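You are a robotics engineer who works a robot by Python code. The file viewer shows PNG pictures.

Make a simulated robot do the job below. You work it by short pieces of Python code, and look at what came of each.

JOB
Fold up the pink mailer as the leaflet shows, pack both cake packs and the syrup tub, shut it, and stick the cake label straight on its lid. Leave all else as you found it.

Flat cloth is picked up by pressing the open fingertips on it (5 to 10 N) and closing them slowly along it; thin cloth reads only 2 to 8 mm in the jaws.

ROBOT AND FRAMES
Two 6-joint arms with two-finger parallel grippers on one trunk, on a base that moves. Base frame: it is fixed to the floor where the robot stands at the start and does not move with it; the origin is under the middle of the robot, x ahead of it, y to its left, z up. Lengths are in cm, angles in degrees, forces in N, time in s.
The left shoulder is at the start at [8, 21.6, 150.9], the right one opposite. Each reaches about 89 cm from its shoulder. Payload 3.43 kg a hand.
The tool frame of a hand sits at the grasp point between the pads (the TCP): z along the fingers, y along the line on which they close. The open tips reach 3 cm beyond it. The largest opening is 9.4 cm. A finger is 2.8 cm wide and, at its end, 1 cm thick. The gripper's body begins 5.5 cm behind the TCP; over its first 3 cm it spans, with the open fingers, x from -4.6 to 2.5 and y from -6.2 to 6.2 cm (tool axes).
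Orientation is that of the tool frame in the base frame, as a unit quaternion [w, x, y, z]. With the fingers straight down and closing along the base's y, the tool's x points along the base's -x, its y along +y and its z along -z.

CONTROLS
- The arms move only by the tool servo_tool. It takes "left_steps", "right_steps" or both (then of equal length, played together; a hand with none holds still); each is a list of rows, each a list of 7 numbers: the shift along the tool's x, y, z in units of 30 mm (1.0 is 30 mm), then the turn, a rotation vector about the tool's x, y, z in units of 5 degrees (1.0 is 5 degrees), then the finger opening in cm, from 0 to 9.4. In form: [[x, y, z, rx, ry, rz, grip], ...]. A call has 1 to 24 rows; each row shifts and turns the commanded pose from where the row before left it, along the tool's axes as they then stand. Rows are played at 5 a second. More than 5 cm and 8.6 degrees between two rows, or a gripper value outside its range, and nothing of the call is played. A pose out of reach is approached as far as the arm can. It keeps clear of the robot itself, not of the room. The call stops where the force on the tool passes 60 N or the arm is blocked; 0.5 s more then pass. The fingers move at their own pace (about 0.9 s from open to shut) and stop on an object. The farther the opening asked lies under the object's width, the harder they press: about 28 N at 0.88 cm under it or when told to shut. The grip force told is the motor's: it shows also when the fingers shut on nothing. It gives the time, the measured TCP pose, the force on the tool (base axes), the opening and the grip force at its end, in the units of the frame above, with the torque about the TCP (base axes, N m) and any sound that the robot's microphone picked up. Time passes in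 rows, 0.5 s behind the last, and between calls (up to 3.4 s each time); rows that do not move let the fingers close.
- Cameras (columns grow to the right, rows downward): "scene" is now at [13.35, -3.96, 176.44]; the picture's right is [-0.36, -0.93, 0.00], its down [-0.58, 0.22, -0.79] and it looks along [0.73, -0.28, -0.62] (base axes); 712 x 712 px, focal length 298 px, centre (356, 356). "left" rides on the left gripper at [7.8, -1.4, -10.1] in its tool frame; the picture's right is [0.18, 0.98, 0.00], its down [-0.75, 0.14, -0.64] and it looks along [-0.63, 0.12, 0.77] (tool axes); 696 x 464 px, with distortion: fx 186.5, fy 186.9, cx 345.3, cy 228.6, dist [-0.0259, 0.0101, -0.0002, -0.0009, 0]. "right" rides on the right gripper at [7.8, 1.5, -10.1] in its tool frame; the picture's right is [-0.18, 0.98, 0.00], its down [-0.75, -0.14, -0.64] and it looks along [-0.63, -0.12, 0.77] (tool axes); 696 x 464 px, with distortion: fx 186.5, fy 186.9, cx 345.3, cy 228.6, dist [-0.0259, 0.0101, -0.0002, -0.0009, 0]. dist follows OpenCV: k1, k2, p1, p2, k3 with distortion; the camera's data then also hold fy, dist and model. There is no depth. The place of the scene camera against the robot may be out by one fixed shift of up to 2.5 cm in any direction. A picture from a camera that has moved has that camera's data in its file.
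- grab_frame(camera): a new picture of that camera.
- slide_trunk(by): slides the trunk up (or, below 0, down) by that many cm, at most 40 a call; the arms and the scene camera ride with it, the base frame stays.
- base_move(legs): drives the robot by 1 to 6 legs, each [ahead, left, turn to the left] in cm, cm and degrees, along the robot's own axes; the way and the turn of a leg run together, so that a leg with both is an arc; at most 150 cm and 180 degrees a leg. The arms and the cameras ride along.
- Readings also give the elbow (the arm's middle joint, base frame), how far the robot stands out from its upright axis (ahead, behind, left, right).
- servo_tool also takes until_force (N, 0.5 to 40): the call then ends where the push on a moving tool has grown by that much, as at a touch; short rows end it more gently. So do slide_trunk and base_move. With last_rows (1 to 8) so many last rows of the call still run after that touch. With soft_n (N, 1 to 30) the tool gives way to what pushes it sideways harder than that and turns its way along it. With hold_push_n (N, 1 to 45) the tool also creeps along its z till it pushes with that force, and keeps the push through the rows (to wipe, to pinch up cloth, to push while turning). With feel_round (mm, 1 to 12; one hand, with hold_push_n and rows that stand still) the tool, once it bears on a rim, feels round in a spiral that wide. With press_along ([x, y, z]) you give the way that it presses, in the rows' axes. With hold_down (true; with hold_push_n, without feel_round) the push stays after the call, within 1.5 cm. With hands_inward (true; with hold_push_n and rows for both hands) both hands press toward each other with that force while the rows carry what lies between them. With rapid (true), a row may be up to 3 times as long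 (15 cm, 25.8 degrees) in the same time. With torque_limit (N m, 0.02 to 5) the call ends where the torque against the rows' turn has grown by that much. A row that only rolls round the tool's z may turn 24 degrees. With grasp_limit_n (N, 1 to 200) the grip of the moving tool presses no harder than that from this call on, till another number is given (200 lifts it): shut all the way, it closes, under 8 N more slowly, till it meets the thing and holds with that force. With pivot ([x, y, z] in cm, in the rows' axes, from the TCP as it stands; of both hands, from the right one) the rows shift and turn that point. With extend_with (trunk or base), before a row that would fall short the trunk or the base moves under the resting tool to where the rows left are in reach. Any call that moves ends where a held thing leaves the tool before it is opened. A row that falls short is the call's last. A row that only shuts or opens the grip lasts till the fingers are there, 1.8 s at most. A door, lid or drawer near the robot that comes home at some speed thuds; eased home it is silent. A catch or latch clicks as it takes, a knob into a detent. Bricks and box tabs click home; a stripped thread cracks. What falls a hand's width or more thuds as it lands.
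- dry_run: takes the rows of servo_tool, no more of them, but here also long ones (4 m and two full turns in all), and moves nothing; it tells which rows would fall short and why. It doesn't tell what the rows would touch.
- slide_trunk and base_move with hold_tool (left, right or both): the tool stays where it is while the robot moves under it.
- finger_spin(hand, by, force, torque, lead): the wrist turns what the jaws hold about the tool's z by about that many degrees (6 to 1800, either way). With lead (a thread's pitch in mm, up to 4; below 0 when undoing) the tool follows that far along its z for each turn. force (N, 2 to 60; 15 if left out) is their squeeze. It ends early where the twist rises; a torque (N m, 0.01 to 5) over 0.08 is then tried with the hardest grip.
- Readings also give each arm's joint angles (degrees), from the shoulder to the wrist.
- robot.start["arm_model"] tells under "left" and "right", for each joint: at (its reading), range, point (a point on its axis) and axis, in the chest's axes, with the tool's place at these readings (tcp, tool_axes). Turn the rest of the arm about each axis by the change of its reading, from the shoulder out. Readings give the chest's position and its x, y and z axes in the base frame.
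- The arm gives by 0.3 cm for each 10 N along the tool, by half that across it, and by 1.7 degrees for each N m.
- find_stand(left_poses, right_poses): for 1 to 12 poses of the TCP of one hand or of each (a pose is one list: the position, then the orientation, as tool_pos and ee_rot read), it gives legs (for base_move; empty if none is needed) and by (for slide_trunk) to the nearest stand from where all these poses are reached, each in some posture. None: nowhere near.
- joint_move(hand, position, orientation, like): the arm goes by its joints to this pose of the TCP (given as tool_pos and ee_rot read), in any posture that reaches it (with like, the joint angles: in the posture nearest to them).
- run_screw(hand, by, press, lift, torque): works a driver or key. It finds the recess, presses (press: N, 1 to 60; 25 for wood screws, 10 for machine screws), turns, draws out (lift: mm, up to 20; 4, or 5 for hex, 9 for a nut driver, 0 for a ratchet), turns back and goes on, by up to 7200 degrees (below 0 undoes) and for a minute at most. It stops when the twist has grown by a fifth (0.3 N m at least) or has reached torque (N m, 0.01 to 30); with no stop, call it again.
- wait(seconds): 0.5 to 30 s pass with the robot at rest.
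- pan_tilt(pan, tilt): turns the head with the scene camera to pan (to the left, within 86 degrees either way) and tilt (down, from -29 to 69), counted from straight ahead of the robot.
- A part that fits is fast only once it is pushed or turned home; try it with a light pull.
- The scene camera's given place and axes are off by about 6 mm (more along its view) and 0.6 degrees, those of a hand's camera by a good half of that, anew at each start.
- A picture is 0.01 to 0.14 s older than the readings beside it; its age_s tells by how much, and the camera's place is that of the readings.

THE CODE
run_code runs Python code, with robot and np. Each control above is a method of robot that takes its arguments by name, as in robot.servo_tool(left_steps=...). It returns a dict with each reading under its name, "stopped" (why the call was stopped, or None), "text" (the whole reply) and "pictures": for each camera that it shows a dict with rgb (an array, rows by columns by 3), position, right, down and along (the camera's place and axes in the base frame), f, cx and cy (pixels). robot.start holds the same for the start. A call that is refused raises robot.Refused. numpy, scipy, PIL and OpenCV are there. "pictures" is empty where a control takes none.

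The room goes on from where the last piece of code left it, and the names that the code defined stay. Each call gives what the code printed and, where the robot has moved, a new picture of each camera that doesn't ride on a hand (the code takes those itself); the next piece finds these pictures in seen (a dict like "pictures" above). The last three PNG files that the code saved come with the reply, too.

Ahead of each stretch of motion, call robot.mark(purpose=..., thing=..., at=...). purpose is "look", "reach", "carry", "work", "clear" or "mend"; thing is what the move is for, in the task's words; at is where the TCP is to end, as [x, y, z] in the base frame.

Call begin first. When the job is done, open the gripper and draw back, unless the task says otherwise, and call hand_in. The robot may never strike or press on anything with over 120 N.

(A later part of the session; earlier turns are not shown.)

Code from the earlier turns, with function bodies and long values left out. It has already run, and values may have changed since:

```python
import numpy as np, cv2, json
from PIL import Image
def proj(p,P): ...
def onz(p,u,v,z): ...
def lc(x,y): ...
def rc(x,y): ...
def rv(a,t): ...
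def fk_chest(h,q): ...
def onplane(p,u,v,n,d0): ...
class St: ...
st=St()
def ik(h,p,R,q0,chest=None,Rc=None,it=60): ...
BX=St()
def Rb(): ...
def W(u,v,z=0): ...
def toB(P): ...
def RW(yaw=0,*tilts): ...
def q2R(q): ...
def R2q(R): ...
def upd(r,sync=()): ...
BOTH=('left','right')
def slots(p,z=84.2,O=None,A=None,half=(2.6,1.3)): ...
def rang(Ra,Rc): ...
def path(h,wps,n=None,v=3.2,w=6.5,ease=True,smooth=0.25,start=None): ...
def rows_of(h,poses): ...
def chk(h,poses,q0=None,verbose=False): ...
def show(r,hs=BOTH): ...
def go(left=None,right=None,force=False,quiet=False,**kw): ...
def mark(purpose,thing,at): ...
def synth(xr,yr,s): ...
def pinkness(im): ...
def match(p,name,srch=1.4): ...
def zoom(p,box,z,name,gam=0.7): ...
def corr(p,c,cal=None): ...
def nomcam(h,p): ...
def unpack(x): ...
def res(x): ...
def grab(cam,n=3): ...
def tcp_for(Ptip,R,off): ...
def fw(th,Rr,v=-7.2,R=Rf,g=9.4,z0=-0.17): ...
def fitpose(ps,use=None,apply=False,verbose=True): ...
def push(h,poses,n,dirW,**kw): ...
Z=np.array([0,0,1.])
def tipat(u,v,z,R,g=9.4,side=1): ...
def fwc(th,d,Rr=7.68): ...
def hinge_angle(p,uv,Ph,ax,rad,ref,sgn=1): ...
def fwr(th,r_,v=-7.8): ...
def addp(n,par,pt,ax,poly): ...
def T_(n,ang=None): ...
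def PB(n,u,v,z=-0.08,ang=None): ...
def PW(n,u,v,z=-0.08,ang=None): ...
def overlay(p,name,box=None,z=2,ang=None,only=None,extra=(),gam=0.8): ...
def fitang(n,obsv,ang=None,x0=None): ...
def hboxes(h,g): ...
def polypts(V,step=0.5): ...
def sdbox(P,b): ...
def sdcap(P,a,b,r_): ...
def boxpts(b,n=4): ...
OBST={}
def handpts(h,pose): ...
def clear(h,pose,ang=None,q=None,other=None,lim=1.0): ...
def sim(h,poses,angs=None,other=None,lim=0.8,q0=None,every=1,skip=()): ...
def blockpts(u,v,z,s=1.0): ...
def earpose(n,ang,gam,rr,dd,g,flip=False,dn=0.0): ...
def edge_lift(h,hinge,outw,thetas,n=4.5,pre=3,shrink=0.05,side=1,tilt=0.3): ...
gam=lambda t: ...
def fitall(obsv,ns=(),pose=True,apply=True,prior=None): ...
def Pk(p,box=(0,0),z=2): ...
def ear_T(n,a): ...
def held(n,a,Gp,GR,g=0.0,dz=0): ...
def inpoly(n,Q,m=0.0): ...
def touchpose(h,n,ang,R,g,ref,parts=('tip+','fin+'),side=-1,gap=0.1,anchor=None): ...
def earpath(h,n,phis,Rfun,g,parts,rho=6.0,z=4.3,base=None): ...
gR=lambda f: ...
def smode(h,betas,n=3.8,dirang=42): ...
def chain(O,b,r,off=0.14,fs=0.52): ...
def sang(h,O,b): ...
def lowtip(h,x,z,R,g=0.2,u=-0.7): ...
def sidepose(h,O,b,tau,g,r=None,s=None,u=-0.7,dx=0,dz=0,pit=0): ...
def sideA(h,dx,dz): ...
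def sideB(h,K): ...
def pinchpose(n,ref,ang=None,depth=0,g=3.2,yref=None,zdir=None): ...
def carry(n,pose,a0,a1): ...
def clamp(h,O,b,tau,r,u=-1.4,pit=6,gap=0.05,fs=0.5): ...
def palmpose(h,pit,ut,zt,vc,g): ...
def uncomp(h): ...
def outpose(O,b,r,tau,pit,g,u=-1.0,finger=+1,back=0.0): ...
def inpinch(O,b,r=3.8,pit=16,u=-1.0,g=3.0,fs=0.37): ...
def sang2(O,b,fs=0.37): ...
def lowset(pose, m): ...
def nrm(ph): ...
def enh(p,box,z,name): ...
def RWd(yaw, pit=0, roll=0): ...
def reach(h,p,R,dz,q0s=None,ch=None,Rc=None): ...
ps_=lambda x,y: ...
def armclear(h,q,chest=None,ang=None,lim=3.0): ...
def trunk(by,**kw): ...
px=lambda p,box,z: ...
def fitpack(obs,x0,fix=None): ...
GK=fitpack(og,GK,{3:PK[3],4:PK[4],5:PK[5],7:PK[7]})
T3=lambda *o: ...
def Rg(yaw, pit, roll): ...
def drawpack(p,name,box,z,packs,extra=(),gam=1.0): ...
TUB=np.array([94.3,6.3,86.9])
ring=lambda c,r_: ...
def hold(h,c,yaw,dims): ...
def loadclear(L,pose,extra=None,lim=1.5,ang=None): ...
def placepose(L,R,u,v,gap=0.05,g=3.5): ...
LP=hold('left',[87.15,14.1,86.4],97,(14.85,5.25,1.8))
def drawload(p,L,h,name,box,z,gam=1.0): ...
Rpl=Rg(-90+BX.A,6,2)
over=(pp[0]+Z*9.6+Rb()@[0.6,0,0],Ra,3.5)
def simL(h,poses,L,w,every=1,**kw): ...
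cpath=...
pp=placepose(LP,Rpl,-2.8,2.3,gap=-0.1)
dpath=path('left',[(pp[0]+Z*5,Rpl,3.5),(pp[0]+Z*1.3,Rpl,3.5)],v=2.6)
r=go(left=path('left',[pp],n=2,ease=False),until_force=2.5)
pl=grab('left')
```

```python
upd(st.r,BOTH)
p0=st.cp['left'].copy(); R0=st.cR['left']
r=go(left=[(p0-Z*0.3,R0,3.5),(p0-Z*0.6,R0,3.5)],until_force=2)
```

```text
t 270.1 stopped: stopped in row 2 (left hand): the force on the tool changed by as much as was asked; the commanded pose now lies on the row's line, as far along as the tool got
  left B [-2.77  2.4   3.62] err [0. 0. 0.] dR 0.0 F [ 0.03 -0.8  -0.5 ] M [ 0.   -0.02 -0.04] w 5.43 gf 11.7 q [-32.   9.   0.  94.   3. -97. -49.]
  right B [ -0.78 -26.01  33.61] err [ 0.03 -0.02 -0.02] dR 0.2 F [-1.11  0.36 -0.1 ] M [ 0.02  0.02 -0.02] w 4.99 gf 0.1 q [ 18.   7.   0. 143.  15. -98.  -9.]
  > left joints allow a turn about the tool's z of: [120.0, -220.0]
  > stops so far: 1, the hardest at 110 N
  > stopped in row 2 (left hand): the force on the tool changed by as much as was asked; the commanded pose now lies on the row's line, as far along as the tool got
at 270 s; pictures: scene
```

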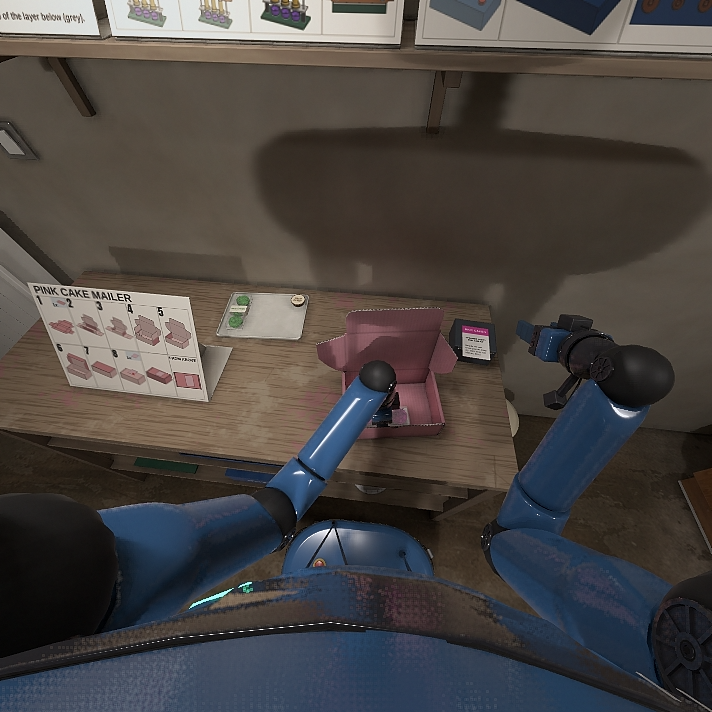

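```python
def tips(p,R): return p+3*R[:,2]
ch_lo=st.chest-Z*24
e1=rv([0,0,1],GK[2])@[1,0,0]
for dz in (-22,-24,-26):
  for off in (0,-1.5,-2.5):
    for pit in (10,14,18):
      for roll in (6,9,12):
        R=Rg(GK[2],pit,roll); zt=85.5+0.1+(3.5+.95)*np.sin(np.radians(roll))+1.4*np.sin(np.radians(pit))*0.7
        c=np.array([GK[0],GK[1],zt])+e1*off; p=c-3*R[:,2]
        q,e,er,pts=reach('left',p,R,dz,[np.array([20,70,0,30,0,-90,0.])])
        if e<0.05 and er<0.2 and q[3]>12:
            a=armclear('left',q,st.chest+Z*dz,lim=6)[0]
            if a.get('leaflet',9)>1.2: print(dz,off,pit,roll,np.delete(q,2).round(),a)
```

```text
-22 0 14 12 [ 18.  76.  12.  -8. -72. -16.] {'leaflet': 2.7}
-22 0 18 9 [ 19.  66.  33.  -3. -79. -19.] {'leaflet': 1.7}
-22 0 18 12 [ 18.  65.  36.  -6. -80. -18.] {'leaflet': 2.7}
-22 -1.5 10 12 [ 18.  76.  12.  -9. -76. -16.] {'leaflet': 2.8}
-22 -1.5 14 9 [ 19.  66.  33.  -4. -83. -18.] {'leaflet': 1.7}
-22 -1.5 14 12 [ 18.  65.  36.  -7. -84. -18.] {'leaflet': 2.7}
-22 -1.5 18 9 [ 20.  61.  43.  -3. -84. -19.] {'leaflet': 1.5}
-22 -1.5 18 12 [ 19.  60.  46.  -6. -85. -19.] {'leaflet': 2.5}
-22 -2.5 10 9 [ 19.  69.  27.  -6. -84. -18.] {'leaflet': 1.8}
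-22 -2.5 10 12 [ 18.  67.  31.  -9. -85. -17.] {'leaflet': 2.8}
-22 -2.5 14 9 [ 19.  63.  40.  -4. -87. -19.] {'leaflet': 1.6}
-22 -2.5 14 12 [ 18.  62.  43.  -7. -87. -19.] {'leaflet': 2.6}
-22 -2.5 18 9 [ 20.  58.  49.  -3. -87. -20.] {'leaflet': 1.3}
-22 -2.5 18 12 [ 19.  57.  51.  -6. -87. -20.] {'leaflet': 2.3}
-24 0 14 12 [ 18.  73.  22.  -7. -78. -17.] {'leaflet': 2.9}
-24 0 18 9 [ 19.  67.  35.  -3. -82. -19.] {'leaflet': 1.8}
-24 0 18 12 [ 18.  65.  38.  -6. -82. -18.] {'leaflet': 2.8}
-24 -1.5 10 12 [ 18.  74.  21.  -9. -82. -17.] {'leaflet': 2.9}
-24 -1.5 14 9 [ 19.  67.  35.  -4. -86. -19.] {'leaflet': 1.8}
-24 -1.5 14 12 [ 18.  66.  38.  -7. -87. -18.] {'leaflet': 2.8}
-24 -1.5 18 9 [ 20.  62.  45.  -3. -87. -19.] {'leaflet': 1.6}
-24 -1.5 18 12 [ 19.  61.  47.  -6. -87. -19.] {'leaflet': 2.5}
-24 -2.5 10 9 [ 19.  70.  30.  -6. -87. -18.] {'leaflet': 1.9}
-24 -2.5 10 12 [ 18.  68.  33.  -9. -88. -18.] {'leaflet': 2.9}
-24 -2.5 14 9 [ 19.  64.  42.  -4. -90. -19.] {'leaflet': 1.7}
-24 -2.5 14 12 [ 18.  62.  44.  -7. -90. -19.] {'leaflet': 2.7}
-24 -2.5 18 9 [ 20.  59.  50.  -3. -90. -20.] {'leaflet': 1.4}
-24 -2.5 18 12 [ 19.  58.  52.  -6. -90. -20.] {'leaflet': 2.3}
-26 0 14 9 [ 19.  76.  19.  -4. -79. -18.] {'leaflet': 1.9}
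-26 0 14 12 [ 18.  73.  25.  -7. -82. -17.] {'leaflet': 3.0}
-26 0 18 9 [ 19.  67.  37.  -3. -85. -19.] {'leaflet': 1.9}
-26 0 18 12 [ 18.  66.  39.  -6. -85. -19.] {'leaflet': 2.9}
-26 -1.5 10 9 [ 19.  78.  17.  -6. -82. -17.] {'leaflet': 1.9}
-26 -1.5 10 12 [ 18.  74.  25.  -9. -85. -17.] {'leaflet': 3.0}
-26 -1.5 14 9 [ 19.  68.  37.  -4. -89. -19.] {'leaflet': 1.9}
-26 -1.5 14 12 [ 18.  67.  39.  -7. -89. -19.] {'leaflet': 2.9}
-26 -1.5 18 9 [ 20.  63.  46.  -3. -89. -20.] {'leaflet': 1.7}
-26 -1.5 18 12 [ 19.  62.  48.  -6. -90. -20.] {'leaflet': 2.6}
-26 -2.5 10 9 [ 19.  70.  32.  -6. -90. -18.] {'leaflet': 2.0}
-26 -2.5 10 12 [ 18.  69.  35.  -9. -91. -18.] {'leaflet': 3.0}
-26 -2.5 14 9 [ 19.  65.  44.  -4. -92. -19.] {'leaflet': 1.8}
-26 -2.5 14 12 [ 18.  64.  46.  -7. -92. -19.] {'leaflet': 2.7}
-26 -2.5 18 9 [ 20.  60.  52.  -3. -92. -20.] {'leaflet': 1.5}
-26 -2.5 18 12 [ 19.  60.  53.  -6. -92. -20.] {'leaflet': 2.4}
at 270 s; pictures: none, as the robot has not moved
```

```python
pit,roll=12,11
RG=Rg(GK[2],pit,roll); zt=85.5+0.1+(3.4+.95)*np.sin(np.radians(roll))+1.4*np.sin(np.radians(pit))*0.7
cG=np.array([GK[0]+0.15,GK[1]+0.15,zt])+e1*-1.5; gG=cG-3*RG[:,2]; print(cG,gG)
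t0=tips(st.cp['left'],st.cR['left']); R1=Rg(-90+BX.A,6,0)
t1=t0+Rb()@[-0.62,0,0.03]; t2=t1+Rb()@[0.2,0,0]
rel=[((t0+t1)/2-3*Rg(-90+BX.A,6,1)[:,2],Rg(-90+BX.A,6,1),3.5),(t1-3*R1[:,2],R1,3.5),(t1-3*R1[:,2],R1,3.5)]
opn=[(t2-3*R1[:,2],R1,6.0)]*2
q=simL('left',rel+opn,None,5.45)
s0=opn[-1]
preG=(gG+Z*28.5,RG,6.8)
back=path('left',[(s0[0]+Z*3+Rb()@[0.25,0,0],None,6.0),(W(-2.4,3,12),Rg(-91,6,4),6.0),(W(-1.5,20,14.5),Rg(-80,9,10),6.4),(W(14,32,20),Rg(-45,16,14),6.8),(W(28,40,28),Rg(-18,16,12),6.8),preG],start=s0,v=4.0,smooth=0.4)
q=simL('left',back,None,0,q0=q)
for dz in (-12,-16,-20,-24): print(dz,armclear('left',q,st.chest+Z*dz,lim=6)[0])
```

```text
[89.86 26.55 86.63] [89.17 26.09 89.51]
0 [-3.   2.4  3.6] [-32  10  93   4 -98 -49] dq0  {'tip+/base': 0.59, 'tip-/base': 0.48, 'fin-/F': 0.4, 'tip+/table': 0.76, 'tip-/table': 0.64} L  {}
1 [-3.3  2.4  3.7] [-32  10  93   5 -99 -49] dq0  {'tip+/base': 0.55, 'tip-/base': 0.55, 'tip-/F': 0.8, 'fin-/F': 0.22, 'tip+/table': 0.72, 'tip-/table': 0.72} L  {}
2 [-3.3  2.4  3.7] [-32  10  93   5 -99 -49] dq0  {'tip+/base': 0.55, 'tip-/base': 0.55, 'tip-/F': 0.8, 'fin-/F': 0.22, 'tip+/table': 0.72, 'tip-/table': 0.72} L  {}
3 [-3.1  2.4  3.7] [-32  10  93   5 -99 -49] dq0  {'tip+/base': 0.55, 'tip-/base': 0.55, 'tip-/F': 0.72, 'fin-/F': 0.14, 'tip+/table': 0.72, 'tip-/table': 0.72} L  {}
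4 [-3.1  2.4  3.7] [-32  10  93   5 -99 -49] dq0  {'tip+/base': 0.55, 'tip-/base': 0.55, 'tip-/F': 0.72, 'fin-/F': 0.14, 'tip+/table': 0.72, 'tip-/table': 0.72} L  {}
0 [-3.   2.4  4.7] [ -32   10   94    5 -101  -49] dq1  {'tip-/F': 0.8, 'fin-/F': 0.23} L  {}
1 [-2.7  2.5  7.6] [ -32   11   99    4 -105  -49] dq4  {'fin-/F': 0.46} L  {}
2 [-2.4  3.4 11.2] [ -31   11  106    2 -110  -49] dq6  {} L  {}
3 [-2.2  6.6 12.5] [ -28    8  112    2 -111  -50] dq6  {} L  {}
4 [-2.  10.5 13.1] [ -23    4  117    2 -112  -52] dq5  {} L  {}
5 [-1.8 14.5 13.7] [ -18    1  122    2 -112  -55] dq5  {} L  {}
6 [-1.5 18.4 14.3] [ -11   -1  125    3 -112  -59] dq6  {} L  {}
7 [ 0.3 21.4 15.1] [  -6    0  126    3 -112  -59] dq5  {} L  {}
8 [ 3.2 23.7 16.2] [  -2    3  124    3 -111  -57] dq4  {} L  {}
9 [ 6.2 25.9 17.2] [   2    7  121    3 -111  -55] dq3  {} L  {}
10 [ 9.1 28.2 18.3] [   5   11  118    3 -110  -52] dq3  {} L  {}
11 [12.  30.5 19.3] [   8   15  114    2 -109  -48] dq3  {} L  {}
12 [15.  32.6 20.6] [  10   19  109    1 -108  -44] dq4  {} L  {}
13 [18.1 34.4 22.4] [  11   25  104    0 -108  -40] dq5  {} L  {}
14 [21.3 36.1 24.1] [  13   31   97   -2 -108  -36] dq6  {} L  {}
15 [24.4 37.9 25.9] [  14   37   89   -3 -107  -32] dq7  {} L  {}
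16 [27.5 39.8 27.7] [  15   44   81   -4 -105  -27] dq8  {} L  {}
17 [30.4 41.9 29.4] [  16   51   69   -5 -103  -24] dq11  {} L  {}
18 [33.2 44.2 31.1] [ 17  60  55  -6 -99 -22] dq14  {} L  {}
19 [35.3 45.9 32.4] [ 18  68  40  -7 -93 -19] dq15  {} L  {}
20 [36.  46.4 32.8] [ 18  72  32  -7 -90 -18] dq7  {} L  {}
-12 {}
-16 {}
-20 {'leaflet': 4.0}
-24 {'leaflet': 2.3}
at 270 s; pictures: none, as the robot has not moved
```

```python
r=go(left=rel[:2],quiet=True); print(r['stopped'],st.f['left'])
mark('clear','pink cake pack',opn[-1][0])
r=go(left=opn)
if not r['stopped'] and st.w['left']>5.8:
    mark('reach','green cake pack',gG)
    r=go(left=back)
ps=grab('scene'); overlay(ps,'a.png',(280,290,500,460),6,only=['base','F','B','lid','SL','SR'])
```

```text
None [ 0.5 -0.1 -0.5]
t 271.5 stopped: None
  left B [-3.16  2.35  3.7 ] err [-0.08 -0.04  0.05] dR 0.2 F [-0.01  0.4   0.4 ] M [-0.01 -0.01  0.  ] w 6.02 gf 0.0 q [-32.  10.   0.  93.   5. -99. -49.]
  right B [ -0.82 -25.99  33.63] err [-0.01 -0.    0.  ] dR 0.0 F [-0.8  -0.13 -0.1 ] M [-0.02 -0.    0.02] w 4.99 gf 0.1 q [ 18.   7.   0. 143.  15. -98.  -9.]
  > left joints allow a turn about the tool's z of: [120.0, -220.0]
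  > stops so far: 1, the hardest at 110 N
t 276.2 stopped: None
  left B [35.87 46.71 32.96] err [-0.18  0.28  0.15] dR 0.3 F [ 0.6  -0.08 -0.3 ] M [-0.03 -0.04  0.  ] w 6.8 gf 0.0 q [ 18.  72.   0.  34.  -7. -91. -18.]
  right B [ -0.82 -25.99  33.63] err [-0.01 -0.    0.  ] dR 0.0 F [0.29 0.21 0.  ] M [-0.04 -0.01  0.04] w 4.99 gf 0.0 q [ 18.   7.   0. 143.  15. -98.  -9.]
  > left joints allow a turn about the tool's z of: [150.0, -190.0]
  > stops so far: 1, the hardest at 110 N
at 276 s; pictures: scene, a.png
```

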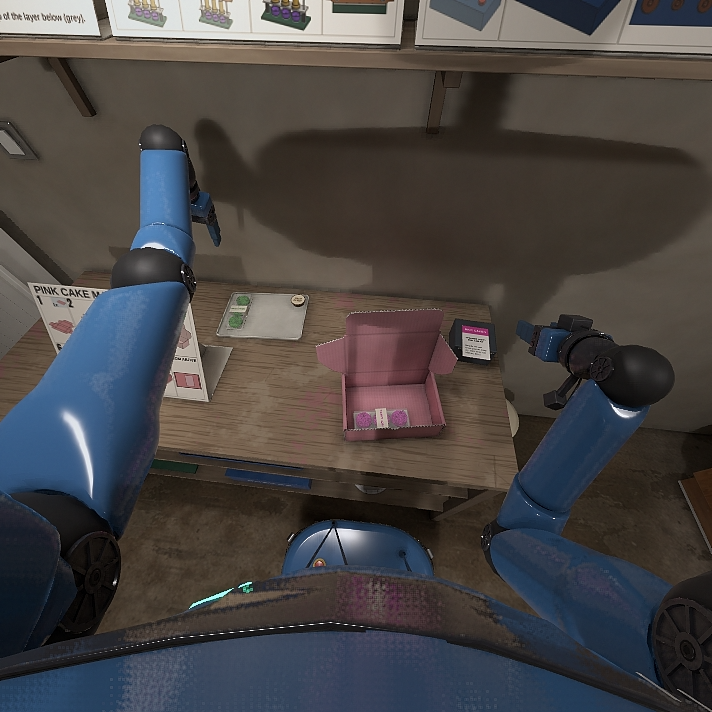

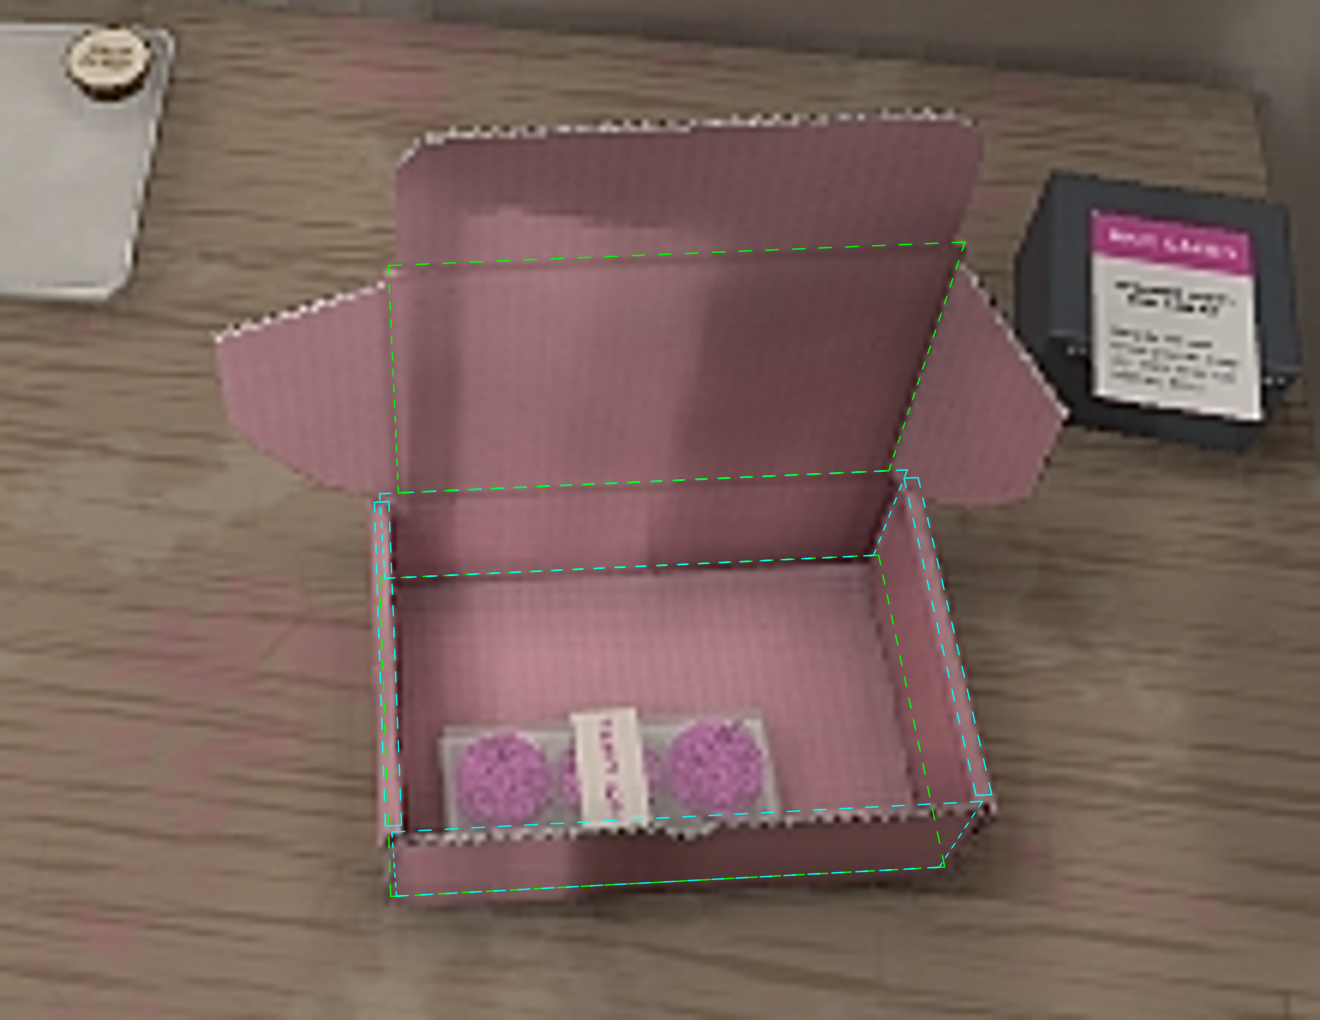

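```python
BX.O=BX.O+Rb()@[-0.38,0.05,0]
trunk(-24)
pl=grab('left'); drawpack(pl,'b.png',(100,0,600,330),2.6,[GK],ring(TUB,2.55))
print(st.p['left'],tips(st.p['left'],st.R['left']),armclear('left',st.q['left'],lim=6)[0])
```

```text
t 279.7 stopped: None
  left B [36.17 46.46  9.09] err [0. 0. 0.] dR 0.0 F [0.29 0.21 0.6 ] M [-0.01  0.01  0.01] w 6.8 gf 0.0 q [ 18.  72.   0.  34.  -7. -91. -18.]
  right B [ -0.48 -25.99   9.75] err [0. 0. 0.] dR 0.0 F [ 0.71 -0.18 -0.3 ] M [ 0.    0.   -0.03] w 4.99 gf 0.1 q [ 18.   7.   0. 144.  15. -98.  -9.]
  > stops so far: 1, the hardest at 110 N
[  6.08  -6.53 116.9 ]
[88.91 26.17 94.29] [89.61 26.63 91.41] {'leaflet': 2.2}
at 280 s; pictures: scene, b.png
```

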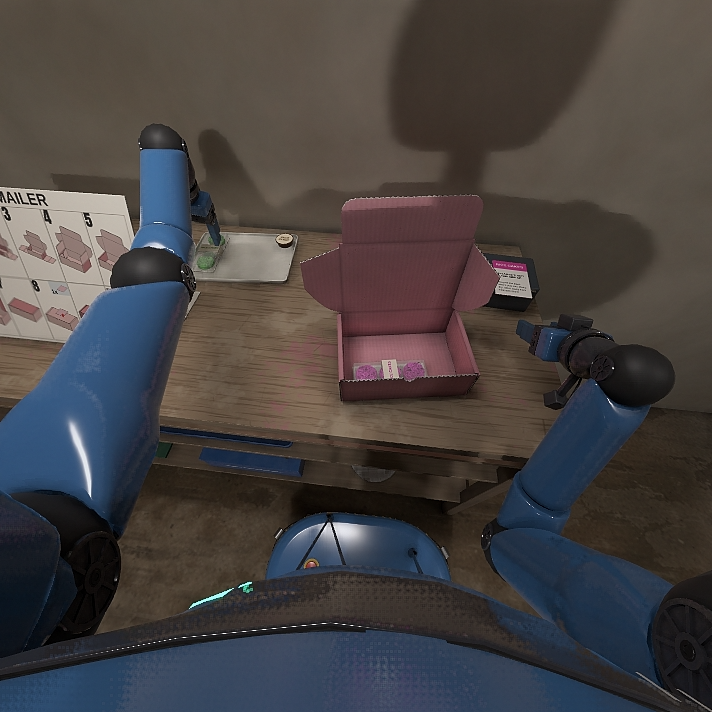

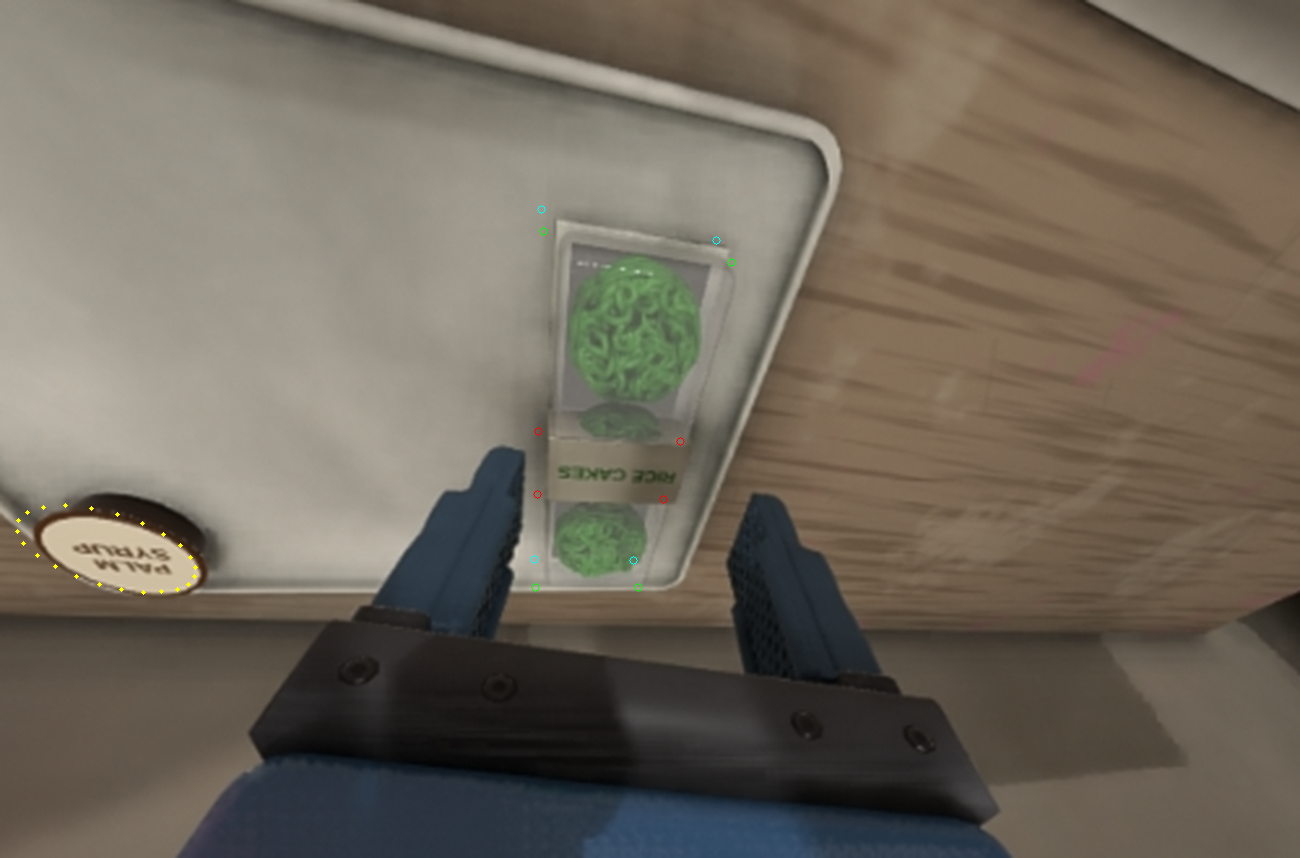

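```python
f=px(pl,(100,0),2.6)
for nm,(x,y),z in (('bandNR',(551,437),87.3),('bandNL',(690,447),87.3),('bandFR',(549,500),87.3),('bandFL',(673,505),87.3),('botNR',(557,222),85.5),('botNL',(729,250),85.5),('rimL',(765,380),86.1),('rimL2',(722,490),86.1),('rimR',(10,510),86.1),('rimF',(300,590),86.1),('rimF2',(600,589),86.1)):
    p_,uv=f(x,y); print(nm,onz(p_,*uv,z))
ps=grab('scene')
pts=armclear('left',st.q['left'])[1]
im=np.array(Image.fromarray(ps['rgb']).crop((60,110,260,330)).resize((1000,1100),Image.LANCZOS))
g_=lambda P:tuple(((proj(ps,P)+.5-[60,110])*5).astype(int))
a,b=pts[3],pts[5]
for s in np.linspace(0,1,12):
    P=a+s*(b-a); n=np.cross(b-a,P-ps['position']); n/=np.linalg.norm(n)
    for k in(1,-1): cv2.circle(im,g_(P+k*n*4.4),3,(0,255,0),-1)
L_=OBST['leaflet']; 
for P in L_[L_[:,2]>104]: cv2.circle(im,g_(P),2,(255,0,0),-1)
Image.fromarray(im).save('a.png')
d=sdcap(L_,pts[3],pts[5],4.4); print(L_[d.argmin()],d.min(),pts[3],pts[5])
```

```text
bandNR [89.74 24.21 87.3 ]
bandNL [90.51 29.43 87.3 ]
bandFR [92.71 23.82 87.3 ]
bandFL [93.46 29.05 87.3 ]
botNR [83.81 25.05 85.5 ]
botNL [84.53 30.32 85.5 ]
rimL [88.56 32.33 86.1 ]
rimL2 [93.87 31.61 86.1 ]
rimR [92.47  3.87 86.1 ]
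rimF [98.45 11.11 86.1 ]
rimF2 [100.5   25.82  86.1 ]
[ 73.2  27.9 110.9] 2.2078262272323634 [ 52.95  18.46 109.12] [ 84.19  23.03 114.16]
at 280 s; pictures: a.png
```

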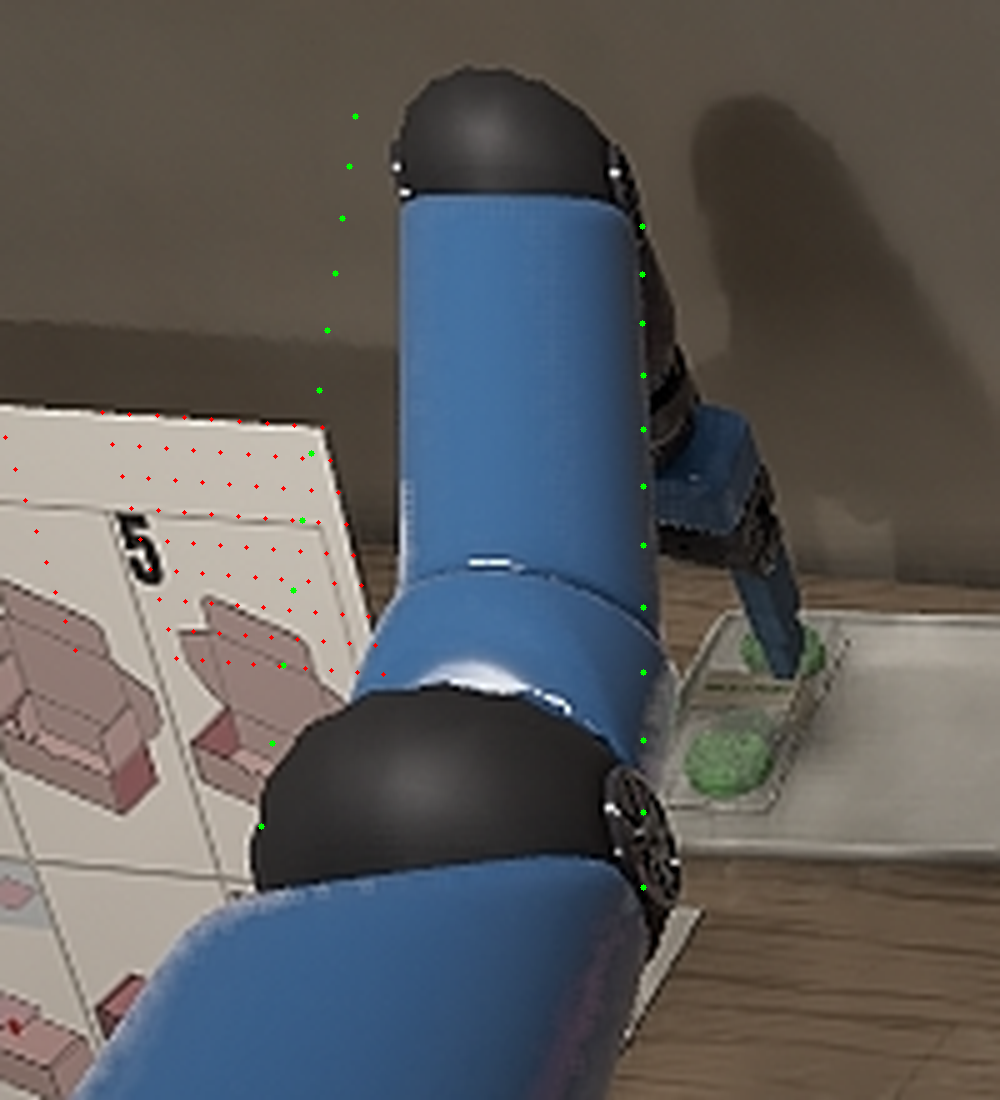

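```python
GK[0],GK[1],GK[2]=91.55,26.63,-8.1; e1=rv([0,0,1],GK[2])@[1,0,0]
RG=Rg(GK[2],12,7.5); cG=np.array([GK[0],GK[1],86.15])+e1*-1.7; gG=cG-3*RG[:,2]
pg=path('left',[(gG+Z*1.8,RG,6.5),(gG,RG,6.4)],v=1.6)
q=simL('left',pg,None,0)
```

```text
0 [36.2 46.5  8.6] [ 19  72  33  -6 -90 -18] dq0  {} L  {'leaflet': 2.0}
1 [36.3 46.7  7.3] [ 19  72  30  -5 -88 -18] dq3  {'arm/leaflet': 1.3} L  {'leaflet': 1.4}
2 [36.4 46.8  5.7] [ 20  74  24  -3 -84 -18] dq5  {'arm/leaflet': 0.7, 'tip-/tray': 0.55} L  {'leaflet': 0.8}
3 [36.4 46.9  4.3] [ 20  74  21  -3 -81 -18] dq3  {'arm/leaflet': 0.8, 'tip+/tray': 0.07, 'tip-/tray': -0.41, 'tip-/table': 0.78} L  {'leaflet': 0.9}
4 [36.4 46.9  3.9] [ 20  74  19  -3 -80 -18] dq1  {'arm/leaflet': 0.8, 'tip+/tray': -0.32, 'tip-/tray': -0.46, 'tip-/table': 0.32} L  {'leaflet': 0.9}
at 280 s; pictures: none, as the robot has not moved
```

```python
mark('reach','green cake pack',gG)
r=go(left=pg,until_force=3)
pl=grab('left'); drawpack(pl,'b.png',(150,50,550,330),3,[GK],ring(TUB,2.55))
print(st.p['left'],tips(st.p['left'],st.R['left']))
ps=grab('scene'); zoom(ps,(60,110,260,330),4,'a.png',0.9)
```

```text
t 282.5 stopped: stopped in row 5 (left hand): the force on the tool changed by as much as was asked; the commanded pose now lies on the row's line, as far along as the tool got
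  left B [36.58 46.77  4.08] err [0. 0. 0.] dR 0.0 F [-0.09 -0.2  -0.1 ] M [-0.02  0.02  0.  ] w 6.35 gf 0.0 q [ 20.  75.   0.  18.  -4. -79. -18.]
  right B [ -0.36 -25.9    9.82] err [0.13 0.08 0.07] dR 0.2 F [-0.09 -0.4   0.  ] M [-0.02 -0.04  0.01] w 4.99 gf 0.2 q [ 18.   7.   0. 143.  15. -98.  -9.]
  > left joints allow a turn about the tool's z of: [150.0, -190.0]
  > stops so far: 1, the hardest at 110 N
  > stopped in row 5 (left hand): the force on the tool changed by as much as was asked; the commanded pose now lies on the row's line, as far along as the tool got
[89.33 26.47 89.28] [90.   26.77 86.37]
at 283 s; pictures: scene, b.png, a.png
```

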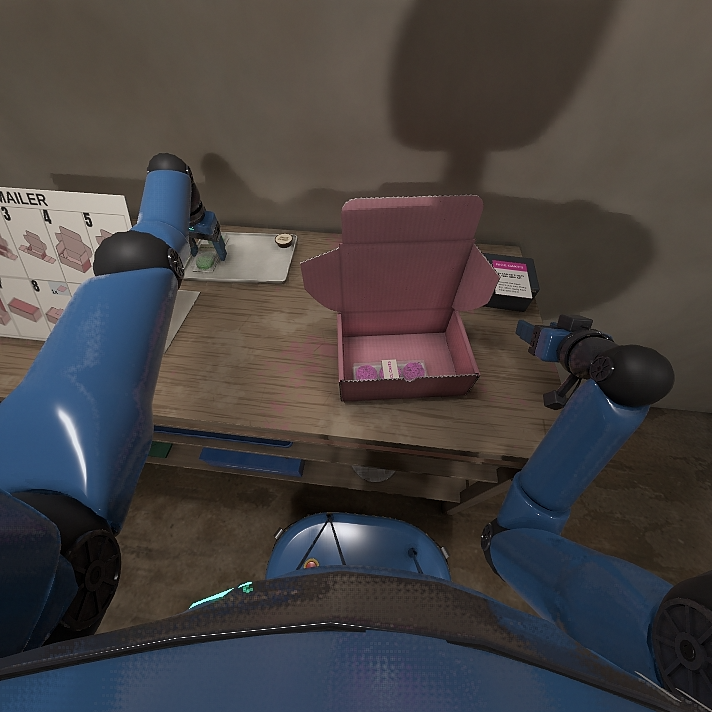

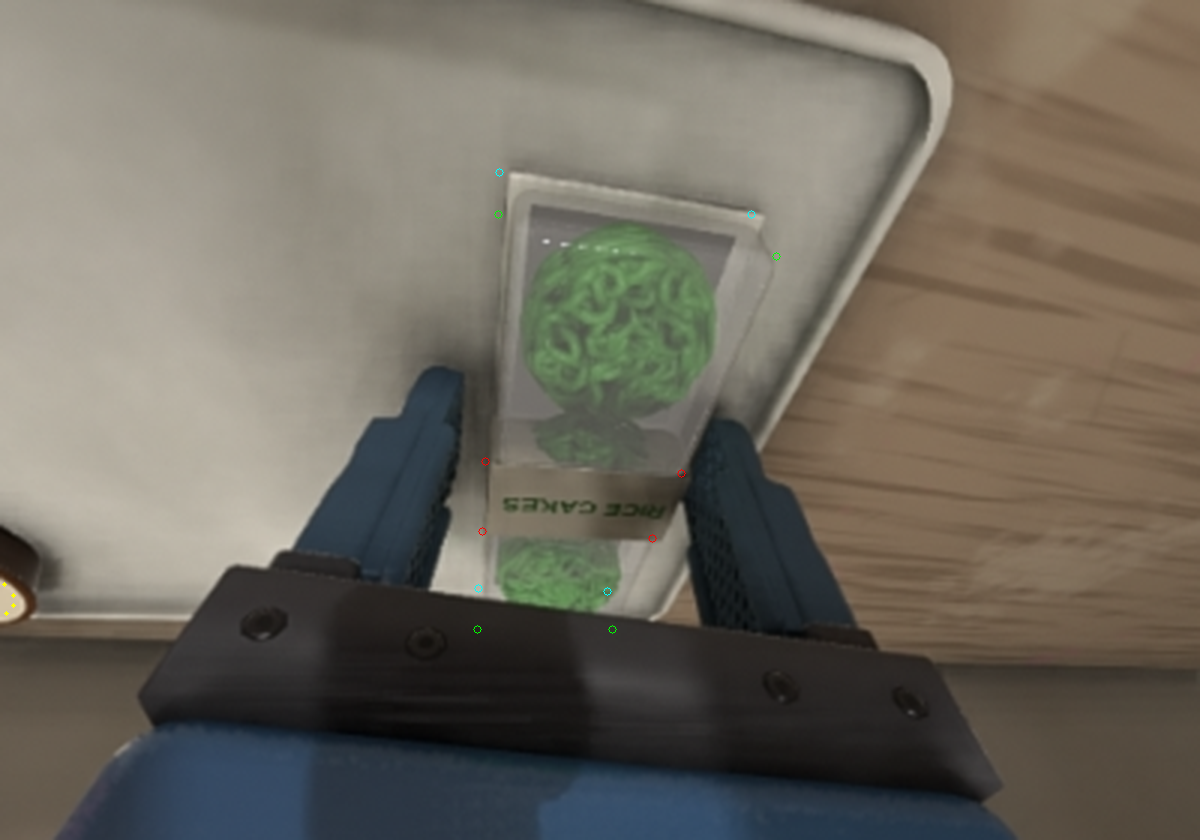

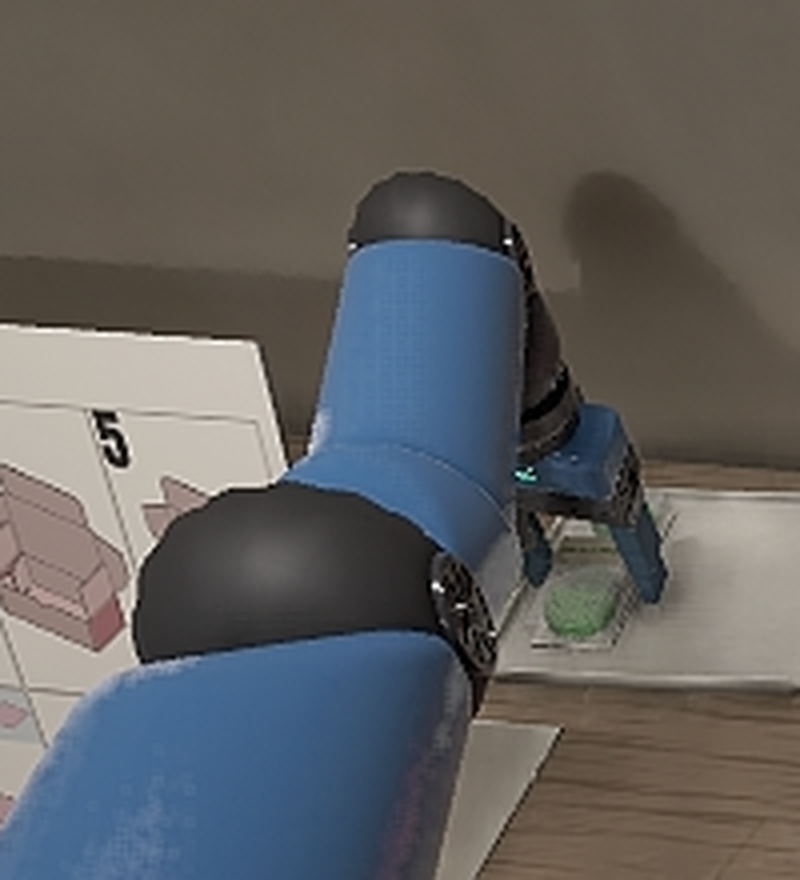

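```python
p0=st.cp['left'].copy(); R0=st.cR['left']
r=go(left=[(p0+[0.03,0.25,-0.03],R0,3.5),(p0+[0.03,0.25,-0.1],R0,3.5),(p0+[0.03,0.25,-0.1],R0,3.5)],grasp_limit_n=16)
pl=grab('left')
LG=hold('left',[91.57,26.78,86.4],GK[2],(14.85,5.25,1.8)); print(LG)
drawload(pl,LG,'left','b.png',(150,50,550,330),3)
```

```text
t 283.6 stopped: None
  left B [36.56 47.17  4.  ] err [-0.03  0.15  0.02] dR 0.0 F [-0.81  0.27  1.  ] M [-0.    0.03  0.04] w 5.52 gf 14.4 q [ 20.  77.   0.  13.  -4. -76. -18.]
  right B [ -0.37 -25.92   9.82] err [0.11 0.07 0.07] dR 0.2 F [-0.63  0.88  0.2 ] M [-0.02  0.04 -0.02] w 4.99 gf 0.1 q [ 18.   6.   0. 143.  15. -97. -10.]
  > left joints allow a turn about the tool's z of: [150.0, -190.0]
  > stops so far: 1, the hardest at 110 N
{'c': array([-1.6 , -0.15,  3.21]), 'R': array([[-0.98,  0.03, -0.21],
       [-0.  ,  0.99,  0.13],
       [ 0.21,  0.13, -0.97]]), 'b': array([[-7.42,  7.42],
       [-2.62,  2.62],
       [-0.9 ,  0.9 ]])}
at 284 s; pictures: scene, b.png
```

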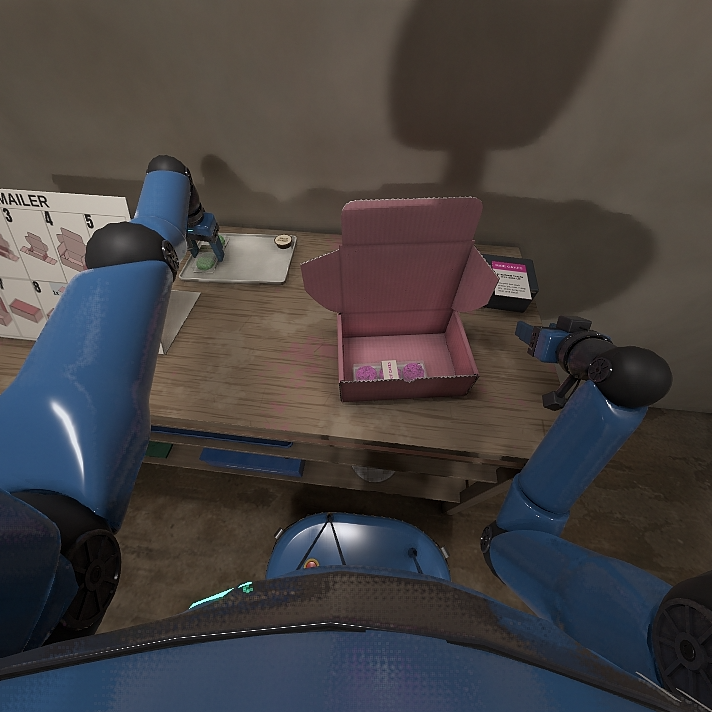

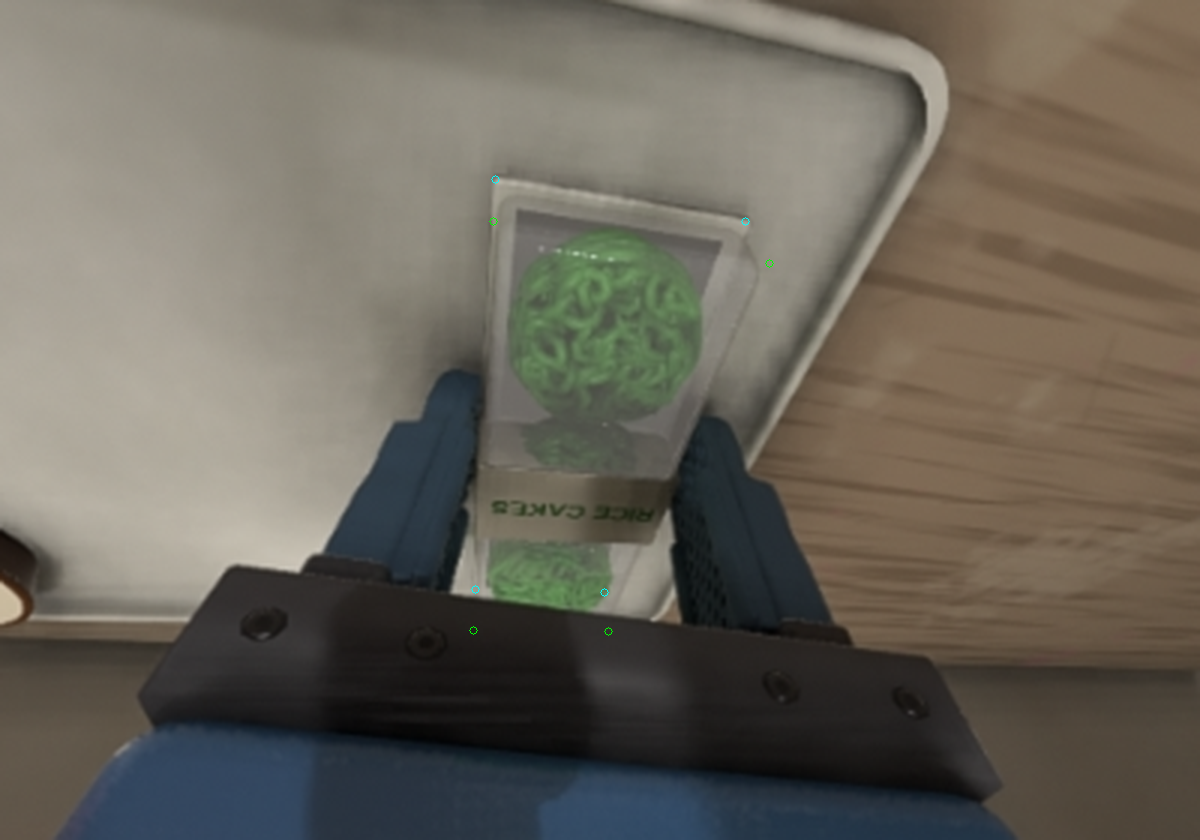

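```python
upd(st.r,BOTH)
p0=st.cp['left'].copy(); R0=st.cR['left']
lp=path('left',[(p0+[-0.3,-0.3,1.5],None,None),(p0+[-2.5,-3,4],None,None)],v=1.8)
q=simL('left',lp,LG,5.5)
for dz in (0,2,4,6,10): print(dz,armclear('left',q,st.chest+Z*dz,lim=6)[0])
```

```text
0 [36.5 47.1  4.5] [ 20  74  22  -4 -81 -18] dq8  {'arm/leaflet': 0.7, 'tip+/tray': 0.22, 'tip-/tray': -0.1} L {'tray': -0.71} {'leaflet': 0.8}
1 [36.  46.5  5.8] [ 19  70  31  -4 -87 -18] dq9  {'arm/leaflet': 1.0, 'tip-/tray': 0.69} L {'tray': 0.55} {'leaflet': 1.1}
2 [35.2 45.4  6.8] [ 19  67  41  -4 -93 -18] dq9  {} L {'tray': 1.62} {'leaflet': 1.9}
3 [34.4 44.4  7.7] [ 18  64  47  -4 -97 -17] dq6  {} L {} {'leaflet': 2.6}
4 [34.2 44.1  8. ] [ 18  64  48  -4 -99 -17] dq1  {} L {} {'leaflet': 2.8}
0 {'leaflet': 2.8}
2 {'leaflet': 3.0}
4 {'leaflet': 3.7}
6 {'leaflet': 4.8}
10 {}
at 284 s; pictures: none, as the robot has not moved
```

```python
mark('carry','green cake pack',W(3.2,4.5,3.9))
r=go(left=lp)
trunk(24)
pl=grab('left'); ps=grab('scene')
drawload(pl,LG,'left','b.png',(150,50,550,330),3)
overlay(ps,'a.png',(280,290,500,460),6,only=['base','F','B','lid','SL','SR'])
```

```text
t 285.2 stopped: None
  left B [34.11 43.95  8.09] err [-0.06 -0.14  0.09] dR 0.2 F [-0.49 -0.22 -0.7 ] M [-0.03  0.02  0.02] w 5.46 gf 16.1 q [ 18.  64.   0.  48.  -4. -99. -17.]
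  right B [ -0.36 -25.89   9.82] err [0.02 0.02 0.  ] dR 0.2 F [-0.63  0.78 -0.7 ] M [ 0.02 -0.03  0.  ] w 4.99 gf 0.0 q [ 18.   7.   0. 143.  15. -97. -10.]
  > left joints allow a turn about the tool's z of: [150.0, -190.0]
  > stops so far: 1, the hardest at 110 N
t 288.6 stopped: None
  left B [34.06 44.11 31.92] err [0. 0. 0.] dR 0.0 F [ 0.79  0.23 -0.6 ] M [ 0.01 -0.01  0.03] w 5.46 gf 16.3 q [ 18.  64.   0.  49.  -4. -99. -17.]
  right B [ -0.44 -26.01  33.65] err [0. 0. 0.] dR 0.0 F [0.2  0.01 0.3 ] M [-0.01 -0.03 -0.01] w 4.99 gf 0.0 q [ 18.   7.   0. 144.  15. -98.  -9.]
  > stops so far: 1, the hardest at 110 N
[  6.05  -6.55 140.82]
at 289 s; pictures: scene, b.png, a.png
```

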